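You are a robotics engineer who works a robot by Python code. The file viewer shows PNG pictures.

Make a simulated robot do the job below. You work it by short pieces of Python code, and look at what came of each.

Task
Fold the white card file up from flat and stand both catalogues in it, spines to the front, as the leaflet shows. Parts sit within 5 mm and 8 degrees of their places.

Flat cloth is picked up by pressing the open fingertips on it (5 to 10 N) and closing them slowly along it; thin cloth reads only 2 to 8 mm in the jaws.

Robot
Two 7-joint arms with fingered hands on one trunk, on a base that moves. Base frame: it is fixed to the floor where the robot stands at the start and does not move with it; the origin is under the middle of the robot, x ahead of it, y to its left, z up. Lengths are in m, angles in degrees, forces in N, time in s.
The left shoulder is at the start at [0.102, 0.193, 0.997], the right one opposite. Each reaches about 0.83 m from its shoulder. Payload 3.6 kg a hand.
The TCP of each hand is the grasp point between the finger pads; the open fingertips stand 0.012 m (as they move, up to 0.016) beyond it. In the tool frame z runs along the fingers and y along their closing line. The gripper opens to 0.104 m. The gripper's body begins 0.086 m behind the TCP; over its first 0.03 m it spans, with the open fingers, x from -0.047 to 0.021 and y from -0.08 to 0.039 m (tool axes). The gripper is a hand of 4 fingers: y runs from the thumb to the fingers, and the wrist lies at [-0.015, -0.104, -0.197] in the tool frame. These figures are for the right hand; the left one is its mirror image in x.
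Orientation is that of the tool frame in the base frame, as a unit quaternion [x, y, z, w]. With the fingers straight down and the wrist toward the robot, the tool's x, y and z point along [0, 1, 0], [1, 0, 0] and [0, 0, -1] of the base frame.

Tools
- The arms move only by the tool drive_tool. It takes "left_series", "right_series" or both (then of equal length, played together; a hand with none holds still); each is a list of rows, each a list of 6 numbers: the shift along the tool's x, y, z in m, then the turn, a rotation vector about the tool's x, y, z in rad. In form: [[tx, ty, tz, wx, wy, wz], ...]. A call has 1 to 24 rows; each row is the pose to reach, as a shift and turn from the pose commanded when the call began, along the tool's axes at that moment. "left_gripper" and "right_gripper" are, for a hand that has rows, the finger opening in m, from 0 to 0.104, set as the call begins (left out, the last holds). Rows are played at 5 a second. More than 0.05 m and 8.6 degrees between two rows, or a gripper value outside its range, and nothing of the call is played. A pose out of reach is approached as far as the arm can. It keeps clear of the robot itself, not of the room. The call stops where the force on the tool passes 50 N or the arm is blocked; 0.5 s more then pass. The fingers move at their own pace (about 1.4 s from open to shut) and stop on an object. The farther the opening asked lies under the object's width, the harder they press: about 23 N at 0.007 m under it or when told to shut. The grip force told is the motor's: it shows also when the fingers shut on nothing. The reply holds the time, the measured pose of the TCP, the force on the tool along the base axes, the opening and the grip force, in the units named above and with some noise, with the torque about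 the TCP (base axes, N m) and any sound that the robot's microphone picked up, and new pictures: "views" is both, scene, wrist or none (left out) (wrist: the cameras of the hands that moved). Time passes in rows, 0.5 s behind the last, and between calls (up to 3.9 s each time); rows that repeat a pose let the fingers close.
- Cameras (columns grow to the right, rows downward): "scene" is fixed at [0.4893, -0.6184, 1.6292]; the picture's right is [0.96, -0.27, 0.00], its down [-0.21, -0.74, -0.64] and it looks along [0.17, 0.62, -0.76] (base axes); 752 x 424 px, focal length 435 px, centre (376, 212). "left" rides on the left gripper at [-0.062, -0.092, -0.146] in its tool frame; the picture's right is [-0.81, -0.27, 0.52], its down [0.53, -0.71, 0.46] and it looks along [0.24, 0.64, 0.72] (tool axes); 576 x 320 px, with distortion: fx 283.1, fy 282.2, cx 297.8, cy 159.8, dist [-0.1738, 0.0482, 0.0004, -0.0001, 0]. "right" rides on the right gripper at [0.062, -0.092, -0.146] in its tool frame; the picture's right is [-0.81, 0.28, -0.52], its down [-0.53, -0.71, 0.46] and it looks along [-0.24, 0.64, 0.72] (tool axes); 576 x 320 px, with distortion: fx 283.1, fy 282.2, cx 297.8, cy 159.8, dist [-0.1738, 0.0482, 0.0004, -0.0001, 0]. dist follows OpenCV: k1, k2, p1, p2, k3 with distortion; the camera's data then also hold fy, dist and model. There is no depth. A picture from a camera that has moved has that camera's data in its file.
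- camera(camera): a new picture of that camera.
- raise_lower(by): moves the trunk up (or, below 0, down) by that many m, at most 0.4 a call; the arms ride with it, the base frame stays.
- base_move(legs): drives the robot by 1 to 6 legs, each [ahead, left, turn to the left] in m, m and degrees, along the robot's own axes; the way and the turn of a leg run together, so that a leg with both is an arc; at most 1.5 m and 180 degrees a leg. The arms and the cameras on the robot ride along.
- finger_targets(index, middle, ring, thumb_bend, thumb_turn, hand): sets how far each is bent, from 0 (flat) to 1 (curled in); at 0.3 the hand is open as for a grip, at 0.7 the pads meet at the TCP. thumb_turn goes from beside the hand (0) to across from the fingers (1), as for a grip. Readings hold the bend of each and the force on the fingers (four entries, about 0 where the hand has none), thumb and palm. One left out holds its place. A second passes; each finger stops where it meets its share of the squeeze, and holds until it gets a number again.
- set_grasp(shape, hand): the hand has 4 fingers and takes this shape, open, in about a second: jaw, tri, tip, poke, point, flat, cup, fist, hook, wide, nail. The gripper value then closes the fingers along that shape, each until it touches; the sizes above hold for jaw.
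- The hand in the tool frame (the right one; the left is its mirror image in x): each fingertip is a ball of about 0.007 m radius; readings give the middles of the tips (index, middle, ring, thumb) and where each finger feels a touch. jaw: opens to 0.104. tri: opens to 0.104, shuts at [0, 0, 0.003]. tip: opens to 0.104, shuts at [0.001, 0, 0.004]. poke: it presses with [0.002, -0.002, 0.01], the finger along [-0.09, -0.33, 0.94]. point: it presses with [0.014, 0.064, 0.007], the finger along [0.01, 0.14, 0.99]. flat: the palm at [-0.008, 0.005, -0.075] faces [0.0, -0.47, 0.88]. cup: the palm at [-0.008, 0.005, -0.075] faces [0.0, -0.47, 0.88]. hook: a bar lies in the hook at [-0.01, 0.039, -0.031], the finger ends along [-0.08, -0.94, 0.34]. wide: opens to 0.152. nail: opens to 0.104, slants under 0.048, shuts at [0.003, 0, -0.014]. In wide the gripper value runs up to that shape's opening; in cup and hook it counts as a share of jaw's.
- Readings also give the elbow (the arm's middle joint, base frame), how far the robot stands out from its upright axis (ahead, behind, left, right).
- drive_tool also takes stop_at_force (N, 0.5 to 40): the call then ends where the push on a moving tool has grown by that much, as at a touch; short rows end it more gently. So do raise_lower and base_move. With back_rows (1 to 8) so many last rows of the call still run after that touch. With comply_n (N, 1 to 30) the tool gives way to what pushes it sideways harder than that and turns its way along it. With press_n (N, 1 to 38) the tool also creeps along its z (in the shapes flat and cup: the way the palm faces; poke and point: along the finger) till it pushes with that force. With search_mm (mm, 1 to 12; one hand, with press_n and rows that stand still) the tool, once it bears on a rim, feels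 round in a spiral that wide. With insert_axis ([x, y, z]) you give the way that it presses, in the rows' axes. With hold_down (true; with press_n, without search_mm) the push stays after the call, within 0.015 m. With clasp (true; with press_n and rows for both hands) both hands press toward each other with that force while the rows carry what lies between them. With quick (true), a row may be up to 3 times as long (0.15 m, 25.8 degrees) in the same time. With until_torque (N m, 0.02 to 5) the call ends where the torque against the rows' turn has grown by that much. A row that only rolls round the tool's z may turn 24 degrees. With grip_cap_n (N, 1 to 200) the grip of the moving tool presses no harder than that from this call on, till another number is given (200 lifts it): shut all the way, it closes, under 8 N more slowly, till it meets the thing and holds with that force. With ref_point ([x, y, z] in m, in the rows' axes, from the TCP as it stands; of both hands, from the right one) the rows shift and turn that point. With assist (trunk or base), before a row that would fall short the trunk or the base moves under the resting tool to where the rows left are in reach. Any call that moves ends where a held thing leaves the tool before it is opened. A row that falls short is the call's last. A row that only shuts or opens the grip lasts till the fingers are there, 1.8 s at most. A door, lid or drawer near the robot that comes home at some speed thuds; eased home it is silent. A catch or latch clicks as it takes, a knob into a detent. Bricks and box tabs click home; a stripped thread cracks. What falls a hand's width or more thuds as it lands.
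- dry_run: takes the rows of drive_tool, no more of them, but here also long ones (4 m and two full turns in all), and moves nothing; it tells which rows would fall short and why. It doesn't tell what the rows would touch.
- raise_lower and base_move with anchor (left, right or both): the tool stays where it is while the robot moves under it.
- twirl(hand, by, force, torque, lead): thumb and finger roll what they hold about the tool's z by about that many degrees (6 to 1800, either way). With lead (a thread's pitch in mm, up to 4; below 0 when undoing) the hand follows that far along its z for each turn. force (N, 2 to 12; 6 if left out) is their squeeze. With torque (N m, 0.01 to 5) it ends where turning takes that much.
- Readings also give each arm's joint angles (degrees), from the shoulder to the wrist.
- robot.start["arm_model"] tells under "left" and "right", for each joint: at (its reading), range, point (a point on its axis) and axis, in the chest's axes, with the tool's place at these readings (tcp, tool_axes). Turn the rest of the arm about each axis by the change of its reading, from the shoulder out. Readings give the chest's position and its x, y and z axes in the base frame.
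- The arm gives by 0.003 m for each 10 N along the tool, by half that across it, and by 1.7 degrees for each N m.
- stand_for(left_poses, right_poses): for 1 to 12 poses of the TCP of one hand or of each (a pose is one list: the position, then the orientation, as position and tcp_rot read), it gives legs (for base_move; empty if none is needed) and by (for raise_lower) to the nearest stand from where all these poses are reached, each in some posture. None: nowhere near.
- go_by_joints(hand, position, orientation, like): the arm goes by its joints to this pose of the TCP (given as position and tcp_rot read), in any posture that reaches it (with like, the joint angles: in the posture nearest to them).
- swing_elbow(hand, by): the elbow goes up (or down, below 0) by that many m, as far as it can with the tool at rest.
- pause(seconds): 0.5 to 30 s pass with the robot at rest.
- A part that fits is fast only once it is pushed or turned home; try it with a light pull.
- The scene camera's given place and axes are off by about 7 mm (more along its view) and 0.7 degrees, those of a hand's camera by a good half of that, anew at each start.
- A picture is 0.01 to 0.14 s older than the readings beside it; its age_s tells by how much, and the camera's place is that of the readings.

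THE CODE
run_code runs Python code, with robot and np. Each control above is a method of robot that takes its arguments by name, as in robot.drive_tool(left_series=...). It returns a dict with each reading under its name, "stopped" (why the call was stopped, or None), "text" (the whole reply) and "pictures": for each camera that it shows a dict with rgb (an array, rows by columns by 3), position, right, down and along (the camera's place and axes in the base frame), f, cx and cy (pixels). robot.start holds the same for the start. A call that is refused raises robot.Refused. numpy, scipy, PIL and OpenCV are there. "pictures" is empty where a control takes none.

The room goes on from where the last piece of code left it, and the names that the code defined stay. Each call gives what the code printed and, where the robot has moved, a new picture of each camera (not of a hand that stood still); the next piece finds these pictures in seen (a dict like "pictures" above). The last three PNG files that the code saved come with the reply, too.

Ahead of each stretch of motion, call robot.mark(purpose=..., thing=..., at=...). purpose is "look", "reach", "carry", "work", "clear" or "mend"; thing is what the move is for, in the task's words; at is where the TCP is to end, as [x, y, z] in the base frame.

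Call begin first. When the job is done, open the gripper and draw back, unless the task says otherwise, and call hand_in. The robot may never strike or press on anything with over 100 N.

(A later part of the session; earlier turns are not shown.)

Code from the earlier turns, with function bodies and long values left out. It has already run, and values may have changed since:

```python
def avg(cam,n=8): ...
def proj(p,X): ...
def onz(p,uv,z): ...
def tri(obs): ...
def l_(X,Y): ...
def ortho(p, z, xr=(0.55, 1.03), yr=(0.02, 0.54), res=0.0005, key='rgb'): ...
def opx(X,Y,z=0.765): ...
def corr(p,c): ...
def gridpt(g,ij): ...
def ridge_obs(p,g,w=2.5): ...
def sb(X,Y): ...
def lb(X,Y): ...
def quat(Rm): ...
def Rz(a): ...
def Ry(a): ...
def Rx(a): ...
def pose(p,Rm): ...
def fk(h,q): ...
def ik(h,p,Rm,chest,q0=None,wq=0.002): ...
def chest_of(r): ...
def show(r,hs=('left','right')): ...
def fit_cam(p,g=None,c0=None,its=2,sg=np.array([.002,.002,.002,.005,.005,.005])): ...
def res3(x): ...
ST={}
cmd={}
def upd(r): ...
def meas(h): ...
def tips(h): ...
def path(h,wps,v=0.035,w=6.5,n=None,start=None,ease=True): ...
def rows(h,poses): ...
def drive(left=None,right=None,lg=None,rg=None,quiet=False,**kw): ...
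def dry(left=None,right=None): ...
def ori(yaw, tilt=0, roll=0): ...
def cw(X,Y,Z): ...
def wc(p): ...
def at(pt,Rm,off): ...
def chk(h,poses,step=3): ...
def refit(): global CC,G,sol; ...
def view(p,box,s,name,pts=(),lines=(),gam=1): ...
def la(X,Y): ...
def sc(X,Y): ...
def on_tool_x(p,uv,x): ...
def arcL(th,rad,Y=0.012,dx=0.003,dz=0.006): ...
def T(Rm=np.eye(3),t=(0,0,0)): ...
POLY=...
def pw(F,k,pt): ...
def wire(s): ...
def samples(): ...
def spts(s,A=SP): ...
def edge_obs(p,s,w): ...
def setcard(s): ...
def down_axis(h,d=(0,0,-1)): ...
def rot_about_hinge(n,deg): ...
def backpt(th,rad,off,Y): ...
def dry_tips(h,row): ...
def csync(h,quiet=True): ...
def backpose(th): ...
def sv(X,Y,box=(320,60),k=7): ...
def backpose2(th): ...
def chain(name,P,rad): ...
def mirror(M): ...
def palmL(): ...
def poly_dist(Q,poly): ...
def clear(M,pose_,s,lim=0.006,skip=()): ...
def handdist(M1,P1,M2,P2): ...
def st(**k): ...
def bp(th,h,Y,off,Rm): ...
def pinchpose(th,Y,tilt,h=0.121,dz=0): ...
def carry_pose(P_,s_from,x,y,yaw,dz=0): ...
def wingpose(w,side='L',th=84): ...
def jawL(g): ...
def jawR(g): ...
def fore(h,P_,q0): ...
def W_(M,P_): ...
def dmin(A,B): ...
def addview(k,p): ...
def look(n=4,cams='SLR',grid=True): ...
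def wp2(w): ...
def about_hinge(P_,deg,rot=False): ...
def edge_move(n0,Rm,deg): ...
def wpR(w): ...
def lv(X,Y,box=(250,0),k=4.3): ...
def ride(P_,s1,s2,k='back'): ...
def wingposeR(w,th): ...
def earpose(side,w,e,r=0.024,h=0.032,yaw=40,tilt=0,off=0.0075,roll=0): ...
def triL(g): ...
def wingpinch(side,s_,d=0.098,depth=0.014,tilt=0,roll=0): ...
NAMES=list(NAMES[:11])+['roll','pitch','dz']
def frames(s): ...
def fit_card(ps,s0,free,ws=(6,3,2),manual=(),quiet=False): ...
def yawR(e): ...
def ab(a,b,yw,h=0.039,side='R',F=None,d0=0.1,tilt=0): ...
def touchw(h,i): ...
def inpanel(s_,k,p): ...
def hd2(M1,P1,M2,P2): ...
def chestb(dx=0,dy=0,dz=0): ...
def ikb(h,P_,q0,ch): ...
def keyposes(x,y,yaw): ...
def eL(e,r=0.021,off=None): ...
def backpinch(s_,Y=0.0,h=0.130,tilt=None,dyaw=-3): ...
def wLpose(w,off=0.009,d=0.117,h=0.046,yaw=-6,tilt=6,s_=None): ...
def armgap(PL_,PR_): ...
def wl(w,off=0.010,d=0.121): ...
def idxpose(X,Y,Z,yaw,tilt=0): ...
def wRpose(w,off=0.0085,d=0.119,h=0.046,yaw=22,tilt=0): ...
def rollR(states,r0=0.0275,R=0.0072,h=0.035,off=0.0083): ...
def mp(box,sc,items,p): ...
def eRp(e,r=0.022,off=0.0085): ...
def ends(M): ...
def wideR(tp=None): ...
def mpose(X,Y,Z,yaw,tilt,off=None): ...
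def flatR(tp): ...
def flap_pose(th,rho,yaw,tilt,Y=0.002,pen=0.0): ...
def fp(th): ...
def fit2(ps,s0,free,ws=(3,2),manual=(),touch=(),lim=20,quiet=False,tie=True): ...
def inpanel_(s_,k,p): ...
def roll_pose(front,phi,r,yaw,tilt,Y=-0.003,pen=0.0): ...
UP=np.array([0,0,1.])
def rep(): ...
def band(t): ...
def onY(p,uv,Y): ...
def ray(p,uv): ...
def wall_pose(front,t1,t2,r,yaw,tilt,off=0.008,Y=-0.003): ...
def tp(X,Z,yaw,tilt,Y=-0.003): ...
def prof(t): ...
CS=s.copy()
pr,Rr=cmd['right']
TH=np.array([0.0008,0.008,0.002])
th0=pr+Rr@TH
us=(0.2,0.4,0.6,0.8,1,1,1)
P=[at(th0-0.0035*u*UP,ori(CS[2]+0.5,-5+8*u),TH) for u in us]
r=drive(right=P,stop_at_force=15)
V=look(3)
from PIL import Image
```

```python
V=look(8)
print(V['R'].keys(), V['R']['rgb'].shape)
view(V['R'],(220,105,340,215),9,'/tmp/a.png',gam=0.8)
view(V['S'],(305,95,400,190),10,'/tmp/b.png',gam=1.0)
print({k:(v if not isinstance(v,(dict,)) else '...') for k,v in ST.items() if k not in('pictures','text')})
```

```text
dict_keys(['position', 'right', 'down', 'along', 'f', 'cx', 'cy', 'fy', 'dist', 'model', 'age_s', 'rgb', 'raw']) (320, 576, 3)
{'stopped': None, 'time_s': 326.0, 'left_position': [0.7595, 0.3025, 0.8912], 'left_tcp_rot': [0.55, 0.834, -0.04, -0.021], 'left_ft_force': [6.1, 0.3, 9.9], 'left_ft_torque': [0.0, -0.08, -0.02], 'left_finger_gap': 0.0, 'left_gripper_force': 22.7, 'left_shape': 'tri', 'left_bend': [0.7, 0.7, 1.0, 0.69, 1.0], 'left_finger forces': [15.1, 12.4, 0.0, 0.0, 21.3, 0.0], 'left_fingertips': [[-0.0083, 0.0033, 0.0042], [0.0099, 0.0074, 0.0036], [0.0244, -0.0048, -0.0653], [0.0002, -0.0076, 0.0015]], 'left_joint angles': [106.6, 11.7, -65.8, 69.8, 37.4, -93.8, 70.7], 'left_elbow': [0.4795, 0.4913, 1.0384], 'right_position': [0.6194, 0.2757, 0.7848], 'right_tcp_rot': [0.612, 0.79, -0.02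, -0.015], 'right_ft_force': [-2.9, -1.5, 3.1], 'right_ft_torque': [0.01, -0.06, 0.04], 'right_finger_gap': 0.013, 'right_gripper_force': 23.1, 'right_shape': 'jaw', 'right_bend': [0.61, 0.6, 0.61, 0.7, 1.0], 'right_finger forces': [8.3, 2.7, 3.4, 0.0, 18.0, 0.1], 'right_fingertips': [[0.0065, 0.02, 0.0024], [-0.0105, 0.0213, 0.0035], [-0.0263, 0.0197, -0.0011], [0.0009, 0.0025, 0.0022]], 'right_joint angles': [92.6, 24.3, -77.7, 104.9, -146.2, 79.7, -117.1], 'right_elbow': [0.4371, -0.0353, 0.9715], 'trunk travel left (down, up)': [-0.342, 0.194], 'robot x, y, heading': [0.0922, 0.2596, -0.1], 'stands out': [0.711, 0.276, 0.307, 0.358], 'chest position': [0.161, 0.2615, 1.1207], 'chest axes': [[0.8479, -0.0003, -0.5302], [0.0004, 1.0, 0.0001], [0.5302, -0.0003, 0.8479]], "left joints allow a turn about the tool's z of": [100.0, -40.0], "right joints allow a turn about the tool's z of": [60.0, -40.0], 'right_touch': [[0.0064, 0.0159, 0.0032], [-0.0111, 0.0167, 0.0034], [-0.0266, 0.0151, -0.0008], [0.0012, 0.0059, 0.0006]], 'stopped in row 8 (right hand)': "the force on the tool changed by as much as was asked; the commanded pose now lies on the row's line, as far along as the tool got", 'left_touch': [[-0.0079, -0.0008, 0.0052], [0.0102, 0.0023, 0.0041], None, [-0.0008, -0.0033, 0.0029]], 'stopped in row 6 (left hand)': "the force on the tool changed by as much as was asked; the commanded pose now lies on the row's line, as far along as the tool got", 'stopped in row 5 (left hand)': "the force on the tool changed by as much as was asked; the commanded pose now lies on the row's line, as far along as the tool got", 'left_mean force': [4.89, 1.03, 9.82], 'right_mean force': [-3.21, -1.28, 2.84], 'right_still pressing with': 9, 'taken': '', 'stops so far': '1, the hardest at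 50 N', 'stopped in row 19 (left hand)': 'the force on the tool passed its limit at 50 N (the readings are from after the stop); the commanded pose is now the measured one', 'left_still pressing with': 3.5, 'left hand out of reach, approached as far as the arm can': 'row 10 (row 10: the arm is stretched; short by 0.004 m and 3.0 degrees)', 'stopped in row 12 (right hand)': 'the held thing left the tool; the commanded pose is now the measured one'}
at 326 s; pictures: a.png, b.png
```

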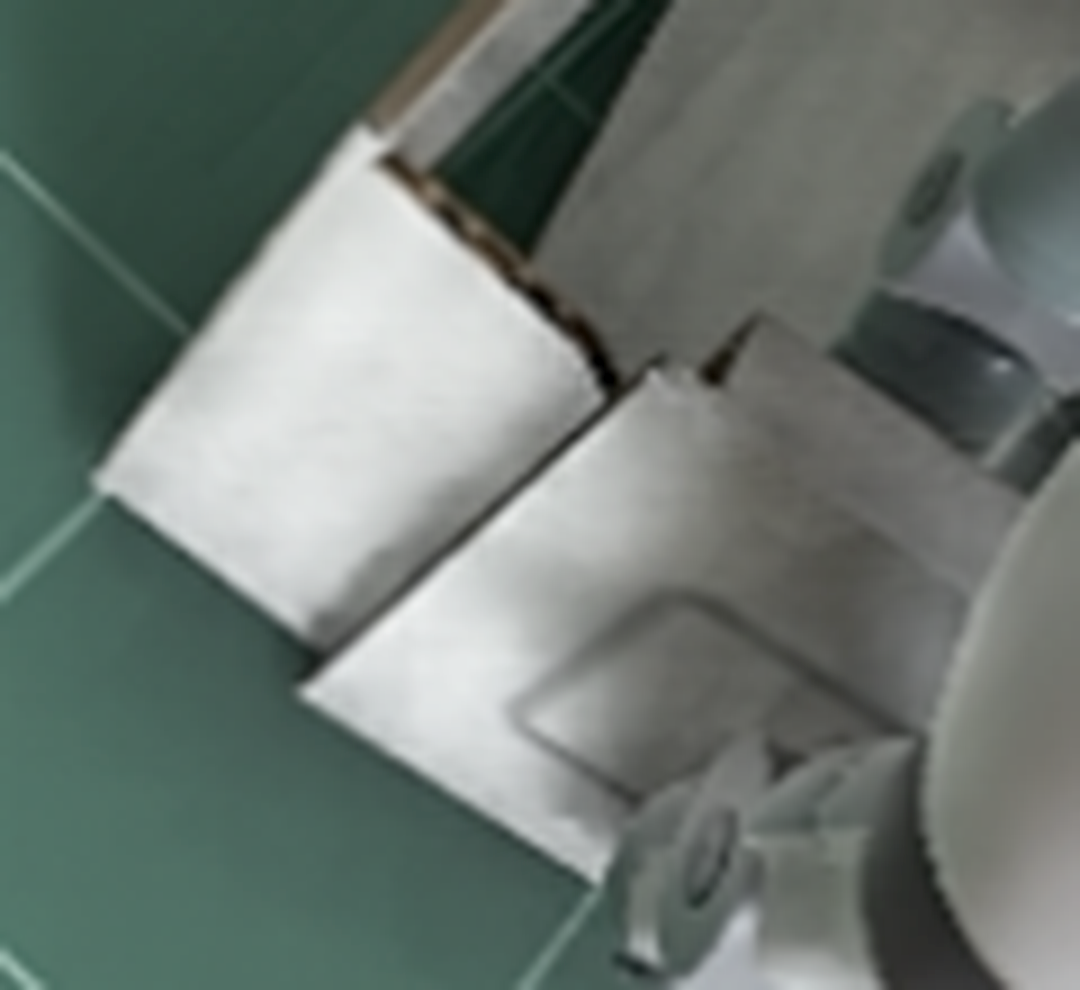

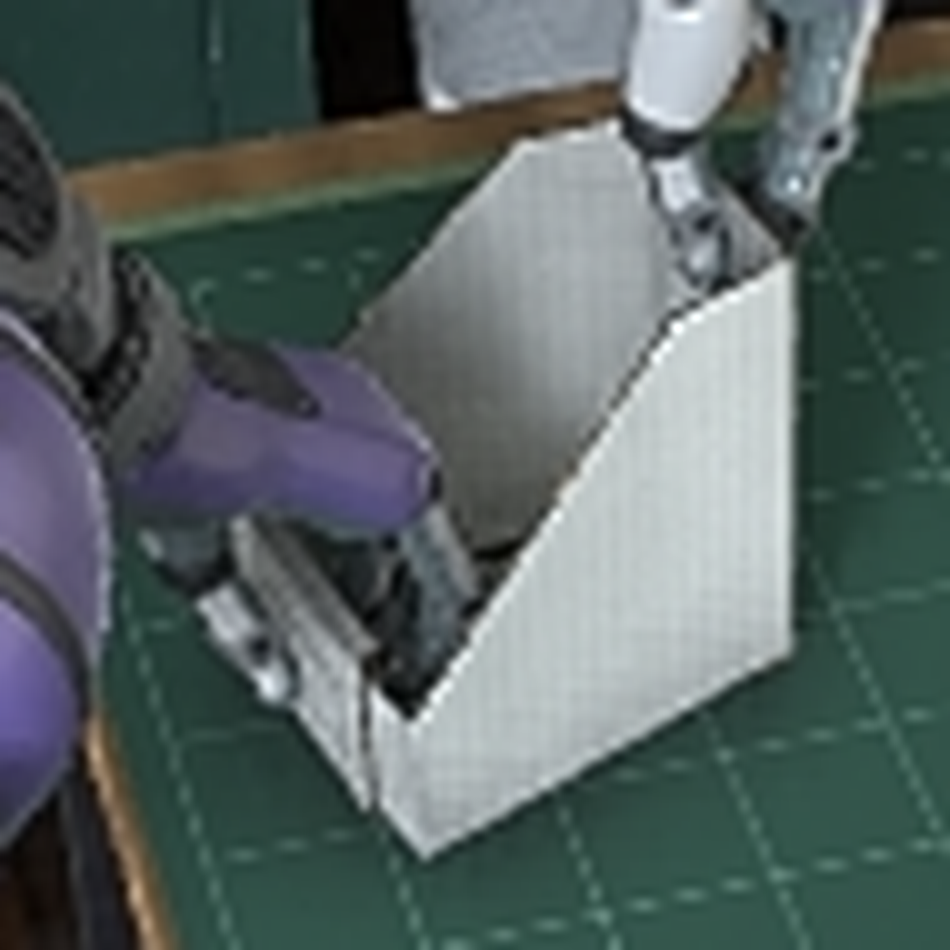

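```python
import dis, types
from scipy.spatial.transform import Rotation as Rot
print(type(cmd['left']), cmd['left'][0], np.round(cmd['left'][1],3) if not hasattr(cmd['left'][1],'as_matrix') else cmd['left'][1].as_matrix().round(3))
print(meas('left'))
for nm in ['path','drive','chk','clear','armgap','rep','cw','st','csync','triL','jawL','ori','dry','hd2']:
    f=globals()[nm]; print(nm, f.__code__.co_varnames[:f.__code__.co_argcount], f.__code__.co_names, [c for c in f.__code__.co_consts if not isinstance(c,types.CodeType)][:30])
print(triL(0.09)); print(jawL(0.09))
```

```text
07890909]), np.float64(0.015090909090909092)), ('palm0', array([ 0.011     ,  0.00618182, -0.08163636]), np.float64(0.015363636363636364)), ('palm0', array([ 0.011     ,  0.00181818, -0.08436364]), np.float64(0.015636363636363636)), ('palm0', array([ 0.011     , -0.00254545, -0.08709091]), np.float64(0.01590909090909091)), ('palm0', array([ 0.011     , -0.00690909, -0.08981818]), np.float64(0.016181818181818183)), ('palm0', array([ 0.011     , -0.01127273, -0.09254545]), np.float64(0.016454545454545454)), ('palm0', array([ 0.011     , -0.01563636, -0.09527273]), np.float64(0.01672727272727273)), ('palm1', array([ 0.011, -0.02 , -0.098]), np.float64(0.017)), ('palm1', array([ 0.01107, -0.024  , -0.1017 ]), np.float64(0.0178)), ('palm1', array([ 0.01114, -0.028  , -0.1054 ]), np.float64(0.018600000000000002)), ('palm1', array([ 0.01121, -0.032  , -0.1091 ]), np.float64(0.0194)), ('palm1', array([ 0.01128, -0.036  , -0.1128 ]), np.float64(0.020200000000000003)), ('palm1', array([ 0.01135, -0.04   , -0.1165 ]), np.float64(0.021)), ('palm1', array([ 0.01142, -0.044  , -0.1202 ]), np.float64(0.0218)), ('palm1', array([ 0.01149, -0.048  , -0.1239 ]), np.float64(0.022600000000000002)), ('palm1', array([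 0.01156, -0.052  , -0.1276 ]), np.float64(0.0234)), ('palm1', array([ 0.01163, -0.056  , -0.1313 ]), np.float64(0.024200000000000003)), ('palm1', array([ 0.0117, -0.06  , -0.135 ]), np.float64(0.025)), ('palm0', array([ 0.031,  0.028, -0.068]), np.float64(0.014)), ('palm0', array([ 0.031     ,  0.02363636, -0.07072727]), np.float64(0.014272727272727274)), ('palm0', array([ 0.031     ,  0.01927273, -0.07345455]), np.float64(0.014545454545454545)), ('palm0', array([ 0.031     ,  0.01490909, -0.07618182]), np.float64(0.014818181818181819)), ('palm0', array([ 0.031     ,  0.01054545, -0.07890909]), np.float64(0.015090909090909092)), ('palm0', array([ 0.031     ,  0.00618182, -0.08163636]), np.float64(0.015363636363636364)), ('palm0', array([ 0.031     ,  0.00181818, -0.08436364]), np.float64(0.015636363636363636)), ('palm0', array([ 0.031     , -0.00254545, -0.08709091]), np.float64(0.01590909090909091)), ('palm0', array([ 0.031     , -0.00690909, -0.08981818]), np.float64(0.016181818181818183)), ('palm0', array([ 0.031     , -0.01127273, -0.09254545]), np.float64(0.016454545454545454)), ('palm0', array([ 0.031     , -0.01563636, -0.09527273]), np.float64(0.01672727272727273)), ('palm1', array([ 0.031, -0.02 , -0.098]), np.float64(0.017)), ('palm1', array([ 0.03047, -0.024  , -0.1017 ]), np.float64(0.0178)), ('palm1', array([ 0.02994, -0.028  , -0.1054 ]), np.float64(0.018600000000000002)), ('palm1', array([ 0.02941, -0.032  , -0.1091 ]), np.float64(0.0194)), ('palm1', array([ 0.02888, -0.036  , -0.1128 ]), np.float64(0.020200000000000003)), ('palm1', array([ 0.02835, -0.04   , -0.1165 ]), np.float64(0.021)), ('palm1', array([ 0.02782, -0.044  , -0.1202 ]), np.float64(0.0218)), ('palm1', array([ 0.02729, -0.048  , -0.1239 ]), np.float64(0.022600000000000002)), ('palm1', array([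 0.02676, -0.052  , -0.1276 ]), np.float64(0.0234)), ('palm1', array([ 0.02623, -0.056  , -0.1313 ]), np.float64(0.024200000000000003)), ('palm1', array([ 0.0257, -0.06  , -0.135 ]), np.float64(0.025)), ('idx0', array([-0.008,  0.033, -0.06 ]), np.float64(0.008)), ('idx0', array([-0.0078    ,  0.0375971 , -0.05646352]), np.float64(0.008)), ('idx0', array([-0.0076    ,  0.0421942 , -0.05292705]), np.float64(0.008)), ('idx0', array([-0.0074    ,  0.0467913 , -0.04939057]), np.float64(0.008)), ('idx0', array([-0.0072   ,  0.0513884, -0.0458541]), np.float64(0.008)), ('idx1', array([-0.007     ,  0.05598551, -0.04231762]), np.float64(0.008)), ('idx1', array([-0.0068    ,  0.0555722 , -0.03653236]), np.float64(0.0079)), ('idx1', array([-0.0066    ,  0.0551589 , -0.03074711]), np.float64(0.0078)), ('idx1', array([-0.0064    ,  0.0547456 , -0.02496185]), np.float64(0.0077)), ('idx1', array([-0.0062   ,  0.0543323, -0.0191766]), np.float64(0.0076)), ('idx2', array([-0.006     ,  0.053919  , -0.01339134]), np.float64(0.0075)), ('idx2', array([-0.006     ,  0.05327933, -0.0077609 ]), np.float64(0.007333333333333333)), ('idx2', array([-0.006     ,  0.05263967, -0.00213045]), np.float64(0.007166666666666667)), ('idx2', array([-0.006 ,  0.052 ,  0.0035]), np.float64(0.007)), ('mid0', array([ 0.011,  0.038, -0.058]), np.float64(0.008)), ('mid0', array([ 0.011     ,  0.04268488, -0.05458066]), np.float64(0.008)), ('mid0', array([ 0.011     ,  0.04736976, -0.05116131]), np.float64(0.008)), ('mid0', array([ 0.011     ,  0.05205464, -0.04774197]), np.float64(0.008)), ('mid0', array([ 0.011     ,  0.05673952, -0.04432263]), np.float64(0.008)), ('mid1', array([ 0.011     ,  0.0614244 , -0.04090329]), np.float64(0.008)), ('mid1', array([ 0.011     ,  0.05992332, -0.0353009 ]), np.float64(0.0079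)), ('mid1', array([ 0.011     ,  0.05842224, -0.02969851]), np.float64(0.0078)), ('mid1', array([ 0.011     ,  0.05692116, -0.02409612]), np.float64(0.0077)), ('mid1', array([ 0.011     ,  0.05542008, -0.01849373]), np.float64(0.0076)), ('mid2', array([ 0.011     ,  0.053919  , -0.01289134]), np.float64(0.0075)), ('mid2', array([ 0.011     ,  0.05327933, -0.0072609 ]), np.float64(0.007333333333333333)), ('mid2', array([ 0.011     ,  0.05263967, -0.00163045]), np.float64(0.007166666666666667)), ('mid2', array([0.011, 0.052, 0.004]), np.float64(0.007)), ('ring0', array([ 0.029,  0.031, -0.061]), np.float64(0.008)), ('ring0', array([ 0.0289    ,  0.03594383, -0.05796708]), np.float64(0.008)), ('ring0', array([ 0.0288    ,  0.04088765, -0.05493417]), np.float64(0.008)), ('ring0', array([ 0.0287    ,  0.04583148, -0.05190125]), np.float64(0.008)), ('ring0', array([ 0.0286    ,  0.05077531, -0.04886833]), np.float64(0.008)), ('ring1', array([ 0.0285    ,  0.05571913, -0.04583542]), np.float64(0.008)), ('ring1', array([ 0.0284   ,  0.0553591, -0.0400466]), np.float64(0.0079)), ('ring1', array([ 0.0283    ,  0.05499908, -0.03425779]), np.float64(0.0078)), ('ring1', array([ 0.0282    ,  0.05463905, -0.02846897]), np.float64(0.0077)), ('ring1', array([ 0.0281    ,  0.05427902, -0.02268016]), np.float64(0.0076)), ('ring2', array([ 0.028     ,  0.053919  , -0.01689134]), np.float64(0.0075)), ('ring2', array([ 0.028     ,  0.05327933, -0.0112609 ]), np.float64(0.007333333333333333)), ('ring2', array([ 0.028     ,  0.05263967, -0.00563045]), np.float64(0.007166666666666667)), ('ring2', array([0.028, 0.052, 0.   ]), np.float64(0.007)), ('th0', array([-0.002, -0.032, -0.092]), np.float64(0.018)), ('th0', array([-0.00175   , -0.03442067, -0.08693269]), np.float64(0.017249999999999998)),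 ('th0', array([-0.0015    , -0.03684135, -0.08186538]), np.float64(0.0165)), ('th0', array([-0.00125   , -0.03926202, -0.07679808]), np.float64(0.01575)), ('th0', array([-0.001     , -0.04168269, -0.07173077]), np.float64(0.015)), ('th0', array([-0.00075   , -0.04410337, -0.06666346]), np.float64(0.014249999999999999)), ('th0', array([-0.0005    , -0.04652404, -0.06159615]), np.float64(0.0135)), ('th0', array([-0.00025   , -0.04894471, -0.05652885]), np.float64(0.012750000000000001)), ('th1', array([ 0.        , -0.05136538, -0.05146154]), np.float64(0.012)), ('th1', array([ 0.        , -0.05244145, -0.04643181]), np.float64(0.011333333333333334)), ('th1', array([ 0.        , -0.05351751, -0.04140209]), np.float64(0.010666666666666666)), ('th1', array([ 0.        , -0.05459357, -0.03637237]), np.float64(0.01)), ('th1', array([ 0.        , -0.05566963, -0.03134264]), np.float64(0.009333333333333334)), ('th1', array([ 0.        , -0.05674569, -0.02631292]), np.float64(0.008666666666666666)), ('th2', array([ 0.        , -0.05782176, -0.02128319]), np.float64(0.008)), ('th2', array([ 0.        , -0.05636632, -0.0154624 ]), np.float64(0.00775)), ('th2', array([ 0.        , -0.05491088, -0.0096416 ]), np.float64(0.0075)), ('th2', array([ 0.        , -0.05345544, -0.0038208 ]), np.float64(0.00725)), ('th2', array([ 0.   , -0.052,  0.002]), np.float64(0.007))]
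at 326 s; pictures: none, as the robot has not moved
```

```python
print(type(cmd['left']), [type(x) for x in cmd['left']])
print(meas('left')[0], cmd['left'][0])
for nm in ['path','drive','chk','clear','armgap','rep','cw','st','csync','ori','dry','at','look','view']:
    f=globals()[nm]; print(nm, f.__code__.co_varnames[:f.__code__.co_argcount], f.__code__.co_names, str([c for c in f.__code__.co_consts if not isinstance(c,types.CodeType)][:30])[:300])
print(sorted(set(n for n,_,_ in triL(0.09))))
```

```text
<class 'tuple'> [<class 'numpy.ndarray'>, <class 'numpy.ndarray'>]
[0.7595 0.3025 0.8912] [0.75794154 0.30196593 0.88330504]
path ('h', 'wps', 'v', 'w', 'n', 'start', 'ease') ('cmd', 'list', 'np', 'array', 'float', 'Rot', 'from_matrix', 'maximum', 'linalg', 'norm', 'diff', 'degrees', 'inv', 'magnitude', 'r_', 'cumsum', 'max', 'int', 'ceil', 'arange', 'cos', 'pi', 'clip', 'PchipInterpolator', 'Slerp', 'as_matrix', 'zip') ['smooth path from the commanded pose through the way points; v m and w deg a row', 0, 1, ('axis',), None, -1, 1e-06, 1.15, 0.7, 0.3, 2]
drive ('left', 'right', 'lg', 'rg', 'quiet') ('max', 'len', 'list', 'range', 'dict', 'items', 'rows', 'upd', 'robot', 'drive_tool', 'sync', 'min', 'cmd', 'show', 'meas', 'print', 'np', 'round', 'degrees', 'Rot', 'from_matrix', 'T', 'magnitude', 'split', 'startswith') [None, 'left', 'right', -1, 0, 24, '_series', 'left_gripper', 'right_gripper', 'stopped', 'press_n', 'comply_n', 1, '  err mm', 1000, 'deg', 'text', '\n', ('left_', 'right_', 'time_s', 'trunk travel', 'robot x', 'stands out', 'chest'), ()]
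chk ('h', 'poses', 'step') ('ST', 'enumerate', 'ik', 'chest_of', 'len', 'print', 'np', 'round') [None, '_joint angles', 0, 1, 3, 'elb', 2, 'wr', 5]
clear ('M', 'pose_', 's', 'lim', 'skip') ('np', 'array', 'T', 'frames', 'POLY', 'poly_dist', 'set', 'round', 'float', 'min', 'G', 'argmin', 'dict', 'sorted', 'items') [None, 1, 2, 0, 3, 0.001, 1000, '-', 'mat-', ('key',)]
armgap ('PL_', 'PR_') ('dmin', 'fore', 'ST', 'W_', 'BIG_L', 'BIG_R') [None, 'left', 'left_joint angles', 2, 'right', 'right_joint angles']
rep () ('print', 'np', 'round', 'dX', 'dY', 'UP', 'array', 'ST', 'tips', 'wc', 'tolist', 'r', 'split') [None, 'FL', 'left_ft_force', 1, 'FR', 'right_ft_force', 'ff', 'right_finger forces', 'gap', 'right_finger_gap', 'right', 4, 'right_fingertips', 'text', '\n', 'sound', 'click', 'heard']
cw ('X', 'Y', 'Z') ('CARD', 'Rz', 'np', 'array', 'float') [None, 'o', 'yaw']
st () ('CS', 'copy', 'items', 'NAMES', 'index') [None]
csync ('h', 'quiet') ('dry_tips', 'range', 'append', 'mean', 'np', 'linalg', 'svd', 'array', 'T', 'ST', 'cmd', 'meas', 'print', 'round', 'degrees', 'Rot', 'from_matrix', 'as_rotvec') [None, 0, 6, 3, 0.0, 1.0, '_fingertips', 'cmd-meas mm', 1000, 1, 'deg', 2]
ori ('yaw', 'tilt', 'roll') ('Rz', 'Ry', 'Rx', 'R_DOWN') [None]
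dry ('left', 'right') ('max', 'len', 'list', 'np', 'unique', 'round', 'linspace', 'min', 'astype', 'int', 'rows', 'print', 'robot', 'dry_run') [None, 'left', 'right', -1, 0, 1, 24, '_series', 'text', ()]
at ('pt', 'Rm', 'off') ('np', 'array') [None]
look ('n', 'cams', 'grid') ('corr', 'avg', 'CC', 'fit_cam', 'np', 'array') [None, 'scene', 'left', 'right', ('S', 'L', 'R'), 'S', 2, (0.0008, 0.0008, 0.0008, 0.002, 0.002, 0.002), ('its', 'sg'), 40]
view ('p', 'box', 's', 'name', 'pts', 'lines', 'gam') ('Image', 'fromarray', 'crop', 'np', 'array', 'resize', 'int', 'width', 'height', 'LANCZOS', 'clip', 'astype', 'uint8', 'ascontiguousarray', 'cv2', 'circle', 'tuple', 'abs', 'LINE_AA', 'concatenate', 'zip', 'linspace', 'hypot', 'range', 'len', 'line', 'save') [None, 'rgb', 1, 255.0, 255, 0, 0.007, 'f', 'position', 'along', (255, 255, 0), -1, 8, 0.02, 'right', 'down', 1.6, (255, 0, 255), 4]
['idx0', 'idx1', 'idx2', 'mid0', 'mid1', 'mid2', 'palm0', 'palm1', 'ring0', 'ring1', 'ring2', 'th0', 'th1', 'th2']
at 326 s; pictures: none, as the robot has not moved
```

```python
setcard(CS); csync('left',quiet=False); csync('right',quiet=False)
yawc=CS[2]
pL,RL=meas('left'); print('left rel', wc(pL).round(4), np.degrees(np.arctan2(RL[1,1],RL[0,1]))-yawc, RL[:,2].round(3))
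PR=meas('right')
for X in (-0.040,-0.050,-0.060):
  for Z in (0.115,0.105):
    P=(cw(X,0,Z),ori(yawc-90))
    print(X,Z,'gap',armgap(P,PR),'open',clear(triL(0.104),P,CS,0.008),'| shut',clear(triL(0.076),P,st(wL=90,wR=90),0.004))
P1=(cw(0.002,0,0.165),ori(yawc+5))
P2=(cw(-0.02,0,0.178),ori(yawc-45))
P3=(cw(-0.042,0,0.172),ori(yawc-90))
P4=(cw(-0.045,0,0.110),ori(yawc-90))
pp=path('left',[P1,P2,P3,P4])
print(len(pp)); chk('left',pp,3)
print([armgap(q,PR) for q in pp[::3]])
```

```text
left cmd-meas mm [-1.9 -0.7 -8.2] deg [ 0.21  0.84 -0.16]
right cmd-meas mm [-0.2 -0.7 -0.7] deg [ 0.01  0.14 -0.25]
left rel [-0.0005 -0.0002  0.1267] 9.463875810163069 [-0.079 -0.044 -0.996]
-0.04 0.115 gap 85 open {'ring1-wR': -0.4, 'ring1-back': 1.7, 'ring0-wR': 2.0, 'ring0-back': 3.8, 'idx1-wR': 4.2, 'ring2-back': 5.2, 'th1-wL': 5.2, 'idx2-wR': 5.5, 'th2-wL': 6.7} | shut {'ring1-wR': -2.0, 'th2-wL': 0.2, 'mid2-wR': 0.2, 'idx2-wR': 0.2, 'ring0-wR': 0.8, 'ring1-back': 1.7, 'th1-wL': 3.3, 'ring0-back': 3.8}
-0.04 0.105 gap 83 open {'ring0-wR': -0.7, 'ring1-wR': -0.5, 'th1-wL': 1.5, 'ring0-back': 1.6, 'ring1-back': 1.6, 'idx0-wR': 2.2, 'idx1-wR': 3.0, 'mid0-wR': 3.4, 'ring2-back': 4.1, 'th0-wL': 4.3, 'idx2-wR': 5.5, 'th2-wL': 6.7} | shut {'ring0-wR': -2.4, 'ring1-wR': -2.2, 'th2-wL': 0.2, 'mid2-wR': 0.2, 'idx2-wR': 0.2, 'th1-wL': 0.6, 'ring0-back': 1.6, 'ring1-back': 1.6}
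-0.05 0.115 gap 77 open {'ring1-wR': 1.3, 'ring0-wR': 3.4, 'idx2-wR': 3.8, 'idx1-wR': 4.0, 'th2-wL': 4.9, 'mid2-wR': 6.7, 'th1-wL': 6.8, 'mid1-wR': 7.2} | shut {'ring1-wR': -2.0, 'th2-wL': 0.2, 'mid2-wR': 0.2, 'idx2-wR': 0.2, 'ring0-wR': 0.8}
-0.05 0.105 gap 75 open {'ring0-wR': 1.1, 'ring1-wR': 1.2, 'idx1-wR': 2.5, 'mid0-wR': 2.7, 'th1-wL': 3.2, 'idx2-wR': 3.8, 'th2-wL': 4.9, 'th0-wL': 6.7, 'mid2-wR': 6.7, 'mid1-wR': 7.2, 'idx0-wR': 7.8} | shut {'ring0-wR': -2.4, 'ring1-wR': -2.2, 'th2-wL': 0.2, 'mid2-wR': 0.2, 'idx2-wR': 0.2, 'th1-wL': 2.4}
-0.06 0.115 gap 70 open {'idx2-wR': 2.4, 'th2-wL': 3.1, 'ring1-wR': 3.1, 'ring0-wR': 4.8, 'mid2-wR': 5.0, 'mid1-wR': 5.5, 'idx1-wR': 6.7} | shut {'ring1-wR': -2.0, 'th2-wL': 0.2, 'mid2-wR': 0.2, 'idx2-wR': 0.2, 'ring0-wR': 0.8}
-0.06 0.105 gap 68 open {'idx2-wR': 2.1, 'idx1-wR': 2.4, 'ring0-wR': 2.8, 'ring1-wR': 3.0, 'th2-wL': 3.1, 'mid2-wR': 5.0, 'mid0-wR': 5.2, 'th1-wL': 5.3, 'mid1-wR': 5.5} | shut {'ring0-wR': -2.4, 'ring1-wR': -2.2, 'th2-wL': 0.2, 'mid2-wR': 0.2, 'idx2-wR': 0.2}
21
left 0 [0.76  0.303 0.91 ] [108.  13. -66.  73.  37. -95.  70.] 0.0 elb [0.48 0.5  1.05] wr [0.67 0.28 1.11]
left 3 [0.76  0.303 0.935] [109.  17. -65.  79.  40. -90.  60.] 0.0 elb [0.48 0.52 1.05] wr [0.66 0.3  1.13]
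left 6 [0.753 0.301 0.94 ] [108.  21. -63.  82.  47. -83.  45.] 0.0 elb [0.47 0.54 1.05] wr [0.65 0.33 1.14]
left 9 [0.743 0.299 0.942] [107.  24. -61.  83.  58. -76.  24.] 0.0 elb [0.47 0.56 1.05] wr [0.66 0.36 1.14]
left 12 [0.733 0.296 0.942] [107.  25. -59.  79.  70. -74.   1.] 0.0 elb [0.47 0.56 1.05] wr [0.67 0.38 1.14]
left 15 [0.724 0.294 0.94 ] [106.  23. -56.  73.  81. -76. -22.] 0.0 elb [0.47 0.55 1.05] wr [0.69 0.39 1.14]
left 18 [0.718 0.293 0.929] [106.  21. -55.  67.  86. -80. -38.] 0.0 elb [0.47 0.54 1.04] wr [0.71 0.4  1.13]
left 20 [0.716 0.292 0.874] [101.  21. -57.  67.  85. -75. -40.] 0.0 elb [0.46 0.54 1.02] wr [0.71 0.4  1.07]
[34, 52, 69, 62, 72, 89, 100]
at 326 s; pictures: scene
```

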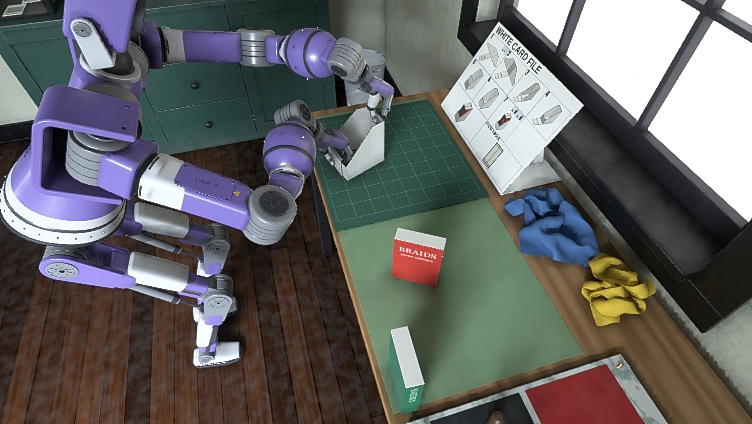

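```python
print('R hand vs wings at 90', clear(jawR(0.013),PR,st(wL=91,wR=91),0.008,skip=('front','strip','inner')))
def sq(X,Z,lean,Y=0):
    R=Rz(yawc)@Ry(-lean)@Rz(-yawc)@ori(yawc-90)
    return (cw(X,Y,Z),R)
for lean in (0,10,20):
  print('lean',lean, (Rz(-yawc)@sq(0,0,lean)[1][:,2]).round(2))
  for X,Z in ((-0.055,0.110),(-0.065,0.104),(-0.075,0.094)):
    P=sq(X,Z,lean)
    print(X,Z,'gap',armgap(P,PR),'| shut',clear(jawL(0.076),P,st(wL=90,wR=90),0.006))
```

```text
R hand vs wings at 90 {'idx2-eL': -7.8, 'mid2-eR': -5.6, 'ring2-eR': -5.2, 'mid2-eL': -2.9, 'palm0-wR': -1.0, 'ring0-wR': 4.4, 'ring1-wR': 5.2, 'ring2-wR': 5.5, 'palm0-wL': 6.3, 'idx2-eR': 6.3, 'mid2-floor': 6.8, 'idx2-floor': 7.3, 'idx1-eL': 7.3, 'mid1-eL': 7.7}
lean 0 [ 0.  0. -1.]
-0.055 0.11 gap 72 | shut {'th2-wL': 0.2, 'mid2-wR': 0.2, 'idx2-wR': 0.2, 'ring2-wR': 0.2, 'ring1-wR': 4.7, 'idx1-wR': 4.9, 'th1-wL': 5.1, 'mid1-wR': 5.7}
-0.065 0.104 gap 64 | shut {'th2-wL': 0.2, 'mid2-wR': 0.2, 'idx2-wR': 0.2, 'ring2-wR': 0.2, 'ring0-wR': 4.1, 'ring1-wR': 4.7, 'idx1-wR': 5.6, 'mid1-wR': 5.7}
-0.075 0.094 gap 55 | shut {'ring0-wR': -2.2, 'th2-wL': 0.2, 'mid2-wR': 0.2, 'idx2-wR': 0.2, 'ring2-wR': 0.2, 'palm0-wR': 3.9, 'ring1-wR': 4.7, 'mid1-wR': 5.7, 'idx1-wR': 5.7}
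lean 10 [ 0.17 -0.   -0.98]
-0.055 0.11 gap 53 | shut {'th2-wL': 0.2, 'mid2-wR': 0.2, 'idx2-wR': 0.2, 'ring2-wR': 0.2, 'ring1-wR': 4.7, 'idx1-wR': 5.1, 'mid1-wR': 5.7}
-0.065 0.104 gap 45 | shut {'th2-wL': 0.2, 'mid2-wR': 0.2, 'idx2-wR': 0.2, 'ring2-wR': 0.2, 'ring1-wR': 4.7, 'mid1-wR': 5.7}
-0.075 0.094 gap 35 | shut {'th2-wL': 0.2, 'mid2-wR': 0.2, 'idx2-wR': 0.2, 'ring2-wR': 0.2, 'ring1-wR': 4.7, 'mid1-wR': 5.7}
lean 20 [ 0.34 -0.   -0.94]
-0.055 0.11 gap 33 | shut {'th2-wL': 0.2, 'mid2-wR': 0.2, 'idx2-wR': 0.2, 'ring2-wR': 0.2, 'ring1-wR': 4.7, 'idx1-wR': 5.3, 'mid1-wR': 5.7}
-0.065 0.104 gap 22 | shut {'th2-wL': 0.2, 'mid2-wR': 0.2, 'idx2-wR': 0.2, 'ring2-wR': 0.2, 'ring1-wR': 4.7, 'mid1-wR': 5.7}
-0.075 0.094 gap 9 | shut {'th2-wL': 0.2, 'mid2-wR': 0.2, 'idx2-wR': 0.2, 'ring2-wR': 0.2, 'ring1-wR': 4.7, 'mid1-wR': 5.7}
at 326 s; pictures: none, as the robot has not moved
```

```python
SQ=sq(-0.060,0.106,5)
robot.mark(purpose='reach',thing='both wings of the card file',at=SQ[0].round(4).tolist())
P0=(cw(0.0,0,0.135),ori(yawc+9,3))
P1=(cw(0.000,0,0.166),ori(yawc+2,2))
P2=(cw(-0.025,0,0.178),ori(yawc-45))
P3=sq(-0.058,0.172,5)
pp=path('left',[P0,P1,P2,P3],w=7.5)
print(len(pp),[armgap(q,PR) for q in pp[::3]])
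r=drive(left=pp,lg=0.035); rep()
r=robot.set_grasp(shape='wide',hand='left'); upd(r); rep()
print(ST['left_fingertips'])
V=look(4)
view(V['R'],(200,0,520,260),4,'/tmp/a.png',gam=0.8)
view(V['S'],(305,75,420,190),8,'/tmp/b.png',gam=1.0)
view(V['L'],(0,0,576,320),2,'/tmp/c.png',gam=0.9)
```

```text
16 [31, 60, 63, 60, 70, 83]
t 329.6 stopped None []
left [0.7038, 0.287, 0.9369] F [-0.3, -0.3, 0.7] gap 0.036 grip 0.1 ff [0.1, 0.0, 0.0, 0.0, 0.0, 0.0] q [105.4, 24.7, -57.2, 77.5, 83.9, -76.6, -32.7] elb [0.4635, 0.562, 1.0466]
  err mm [ 0.3 -2.1  0.4] deg 0.3
["left joints allow a turn about the tool's z of: [50.0, -180.0]", 'heard: click', 'stops so far: 1, the hardest at 50 N']
FL [-0.4 -0.2  0.7] FR [0.4 0.4 3.3] ff [11.3, 2.5, 3.6, 0.0, 16.2, 0.0] gap 0.012
[[-0.1208, 0.0129, 0.0174], [-0.1206, -0.0033, 0.0169], [-0.1223, -0.0197, 0.0218], [-0.1394, 0.0078, 0.0192]] [[0.0057, 0.0213, 0.0031], [-0.0105, 0.0213, 0.0035], [-0.0268, 0.0191, -0.0013], [0.0009, 0.0025, 0.0022]]
['heard: click']
FL [ 0.5 -0.1  0.6] FR [ 1.1 -0.8  3.2] ff [11.2, 2.6, 3.5, 0.0, 16.3, 0.1] gap 0.012
[[-0.1208, 0.0129, 0.0174], [-0.1206, -0.0033, 0.0169], [-0.1223, -0.0197, 0.0218], [-0.1394, 0.0078, 0.0192]] [[0.0057, 0.0213, 0.0031], [-0.0105, 0.0213, 0.0035], [-0.0268, 0.0191, -0.0013], [0.0009, 0.0025, 0.0022]]
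[]
[[-0.0054, 0.0799, -0.013], [0.0112, 0.0813, -0.0119], [0.0285, 0.0767, -0.0127], [0.0008, -0.0828, -0.0139]]
at 331 s; pictures: scene, left, a.png, b.png, c.png
```

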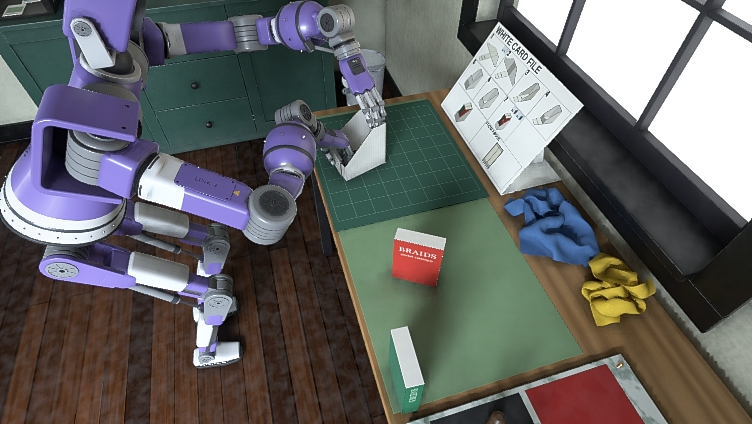

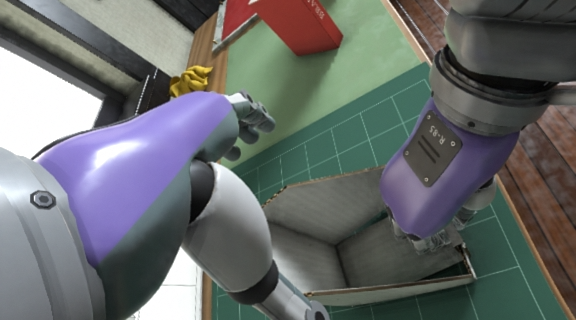

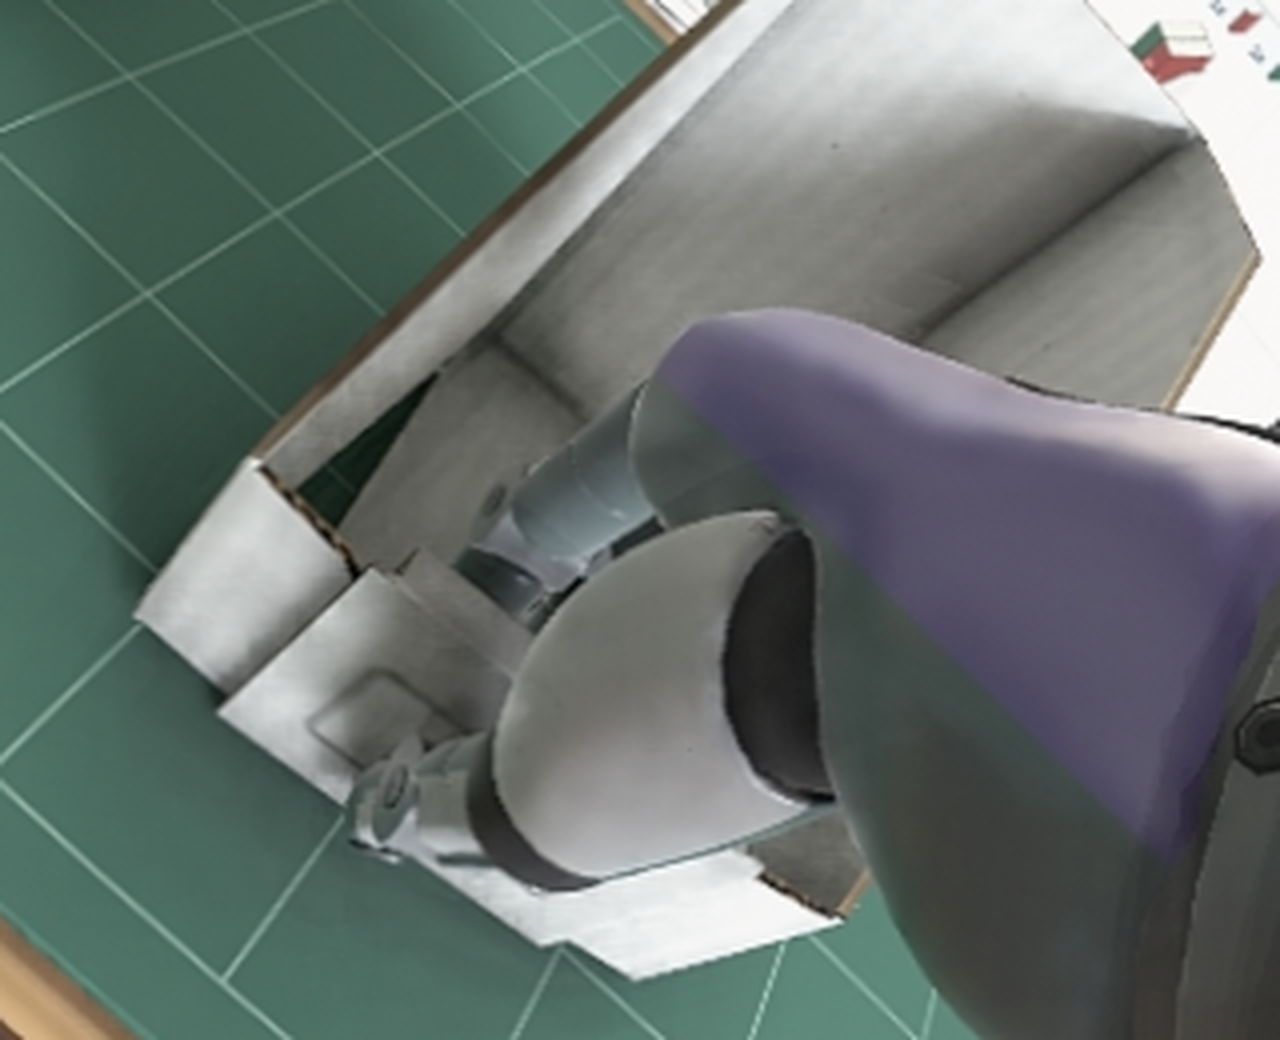

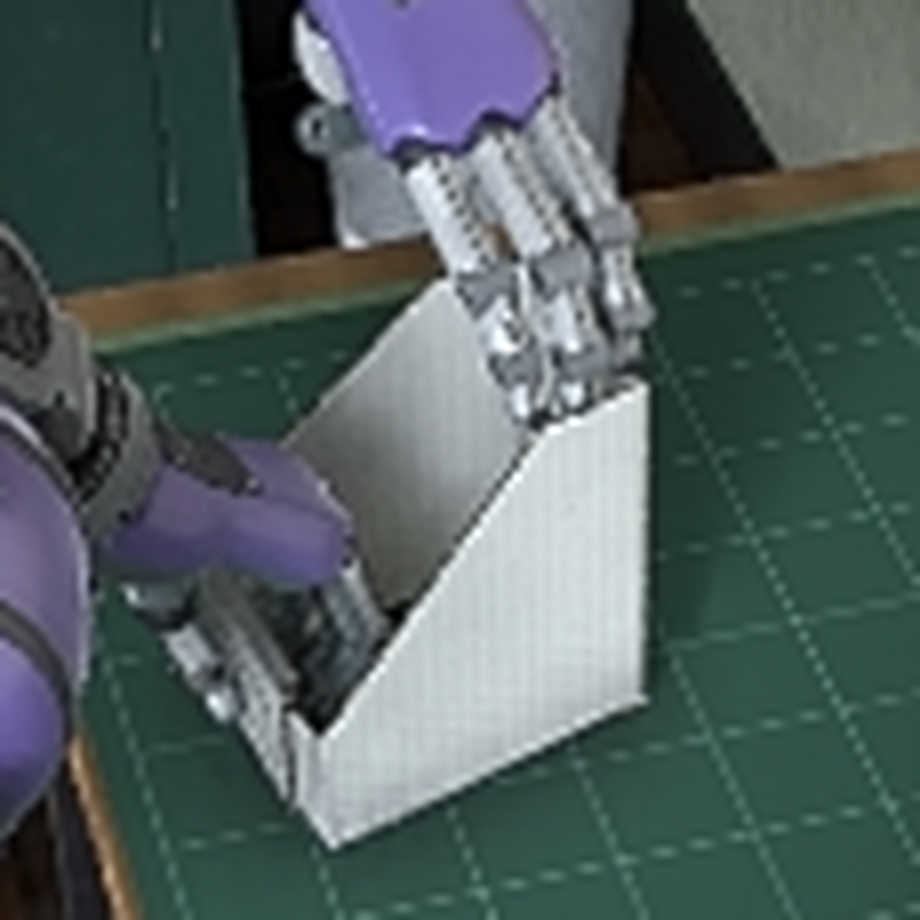

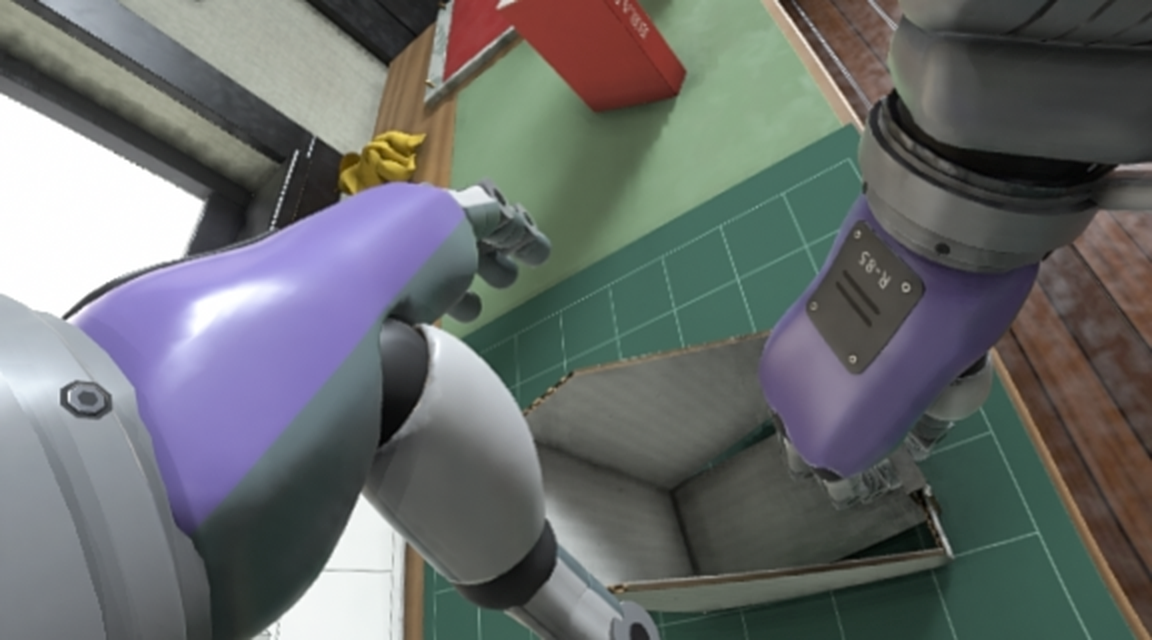

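```python
V=look(6)
s0=st(wL=80,wR=80,front=90,strip=90,inner=90,eL=93,eR=90)
def ov(s,V,tag=''):
    w=wire(s)
    view(V['R'],(200,0,520,260),4,'/tmp/a.png',lines=w,gam=0.8)
    view(V['S'],(305,85,410,190),9,'/tmp/b.png',lines=w,gam=1.0)
    view(V['L'],(250,150,500,320),5,'/tmp/c.png',lines=w,gam=0.7)
ov(s0,V)
print(NAMES); print({k:np.round(np.array(v),4).tolist() for k,v in POLY.items()})
```

```text
['x', 'y', 'yaw', 'back', 'wL', 'wR', 'eL', 'eR', 'front', 'strip', 'inner', 'roll', 'pitch', 'dz']
{'floor': [[0.0, 0.0384], [-0.1344, 0.0384], [-0.1344, -0.0384], [0.0, -0.0384]], 'back': [[0.0, 0.0368], [0.1448, 0.0368], [0.1448, -0.0368], [0.0, -0.0368]], 'front': [[0.0, 0.0384], [-0.0566, 0.0384], [-0.0566, -0.0384], [0.0, -0.0384]], 'strip': [[0.0, 0.034], [-0.0062, 0.034], [-0.0062, -0.034], [0.0, -0.034]], 'inner': [[0.0, 0.034], [-0.0526, 0.0315], [-0.0526, 0.0145], [-0.0556, 0.014], [-0.0556, -0.014], [-0.0526, -0.0145], [-0.0526, -0.0315], [0.0, -0.034]], 'wL': [[0.0023, 0.0], [0.1448, 0.0], [0.1448, 0.041], [0.0539, 0.1317], [0.0023, 0.1317]], 'eL': [[0.003, 0.0], [0.052, 0.0], [0.052, 0.019], [0.042, 0.0335], [0.006, 0.0335], [0.003, 0.03]], 'wR': [[0.0023, 0.0], [0.1448, 0.0], [0.1448, -0.041], [0.0539, -0.1317], [0.0023, -0.1317]], 'eR': [[0.003, 0.0], [0.052, 0.0], [0.052, -0.019], [0.042, -0.0335], [0.006, -0.0335], [0.003, -0.03]]}
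at 331 s; pictures: a.png, b.png, c.png
```

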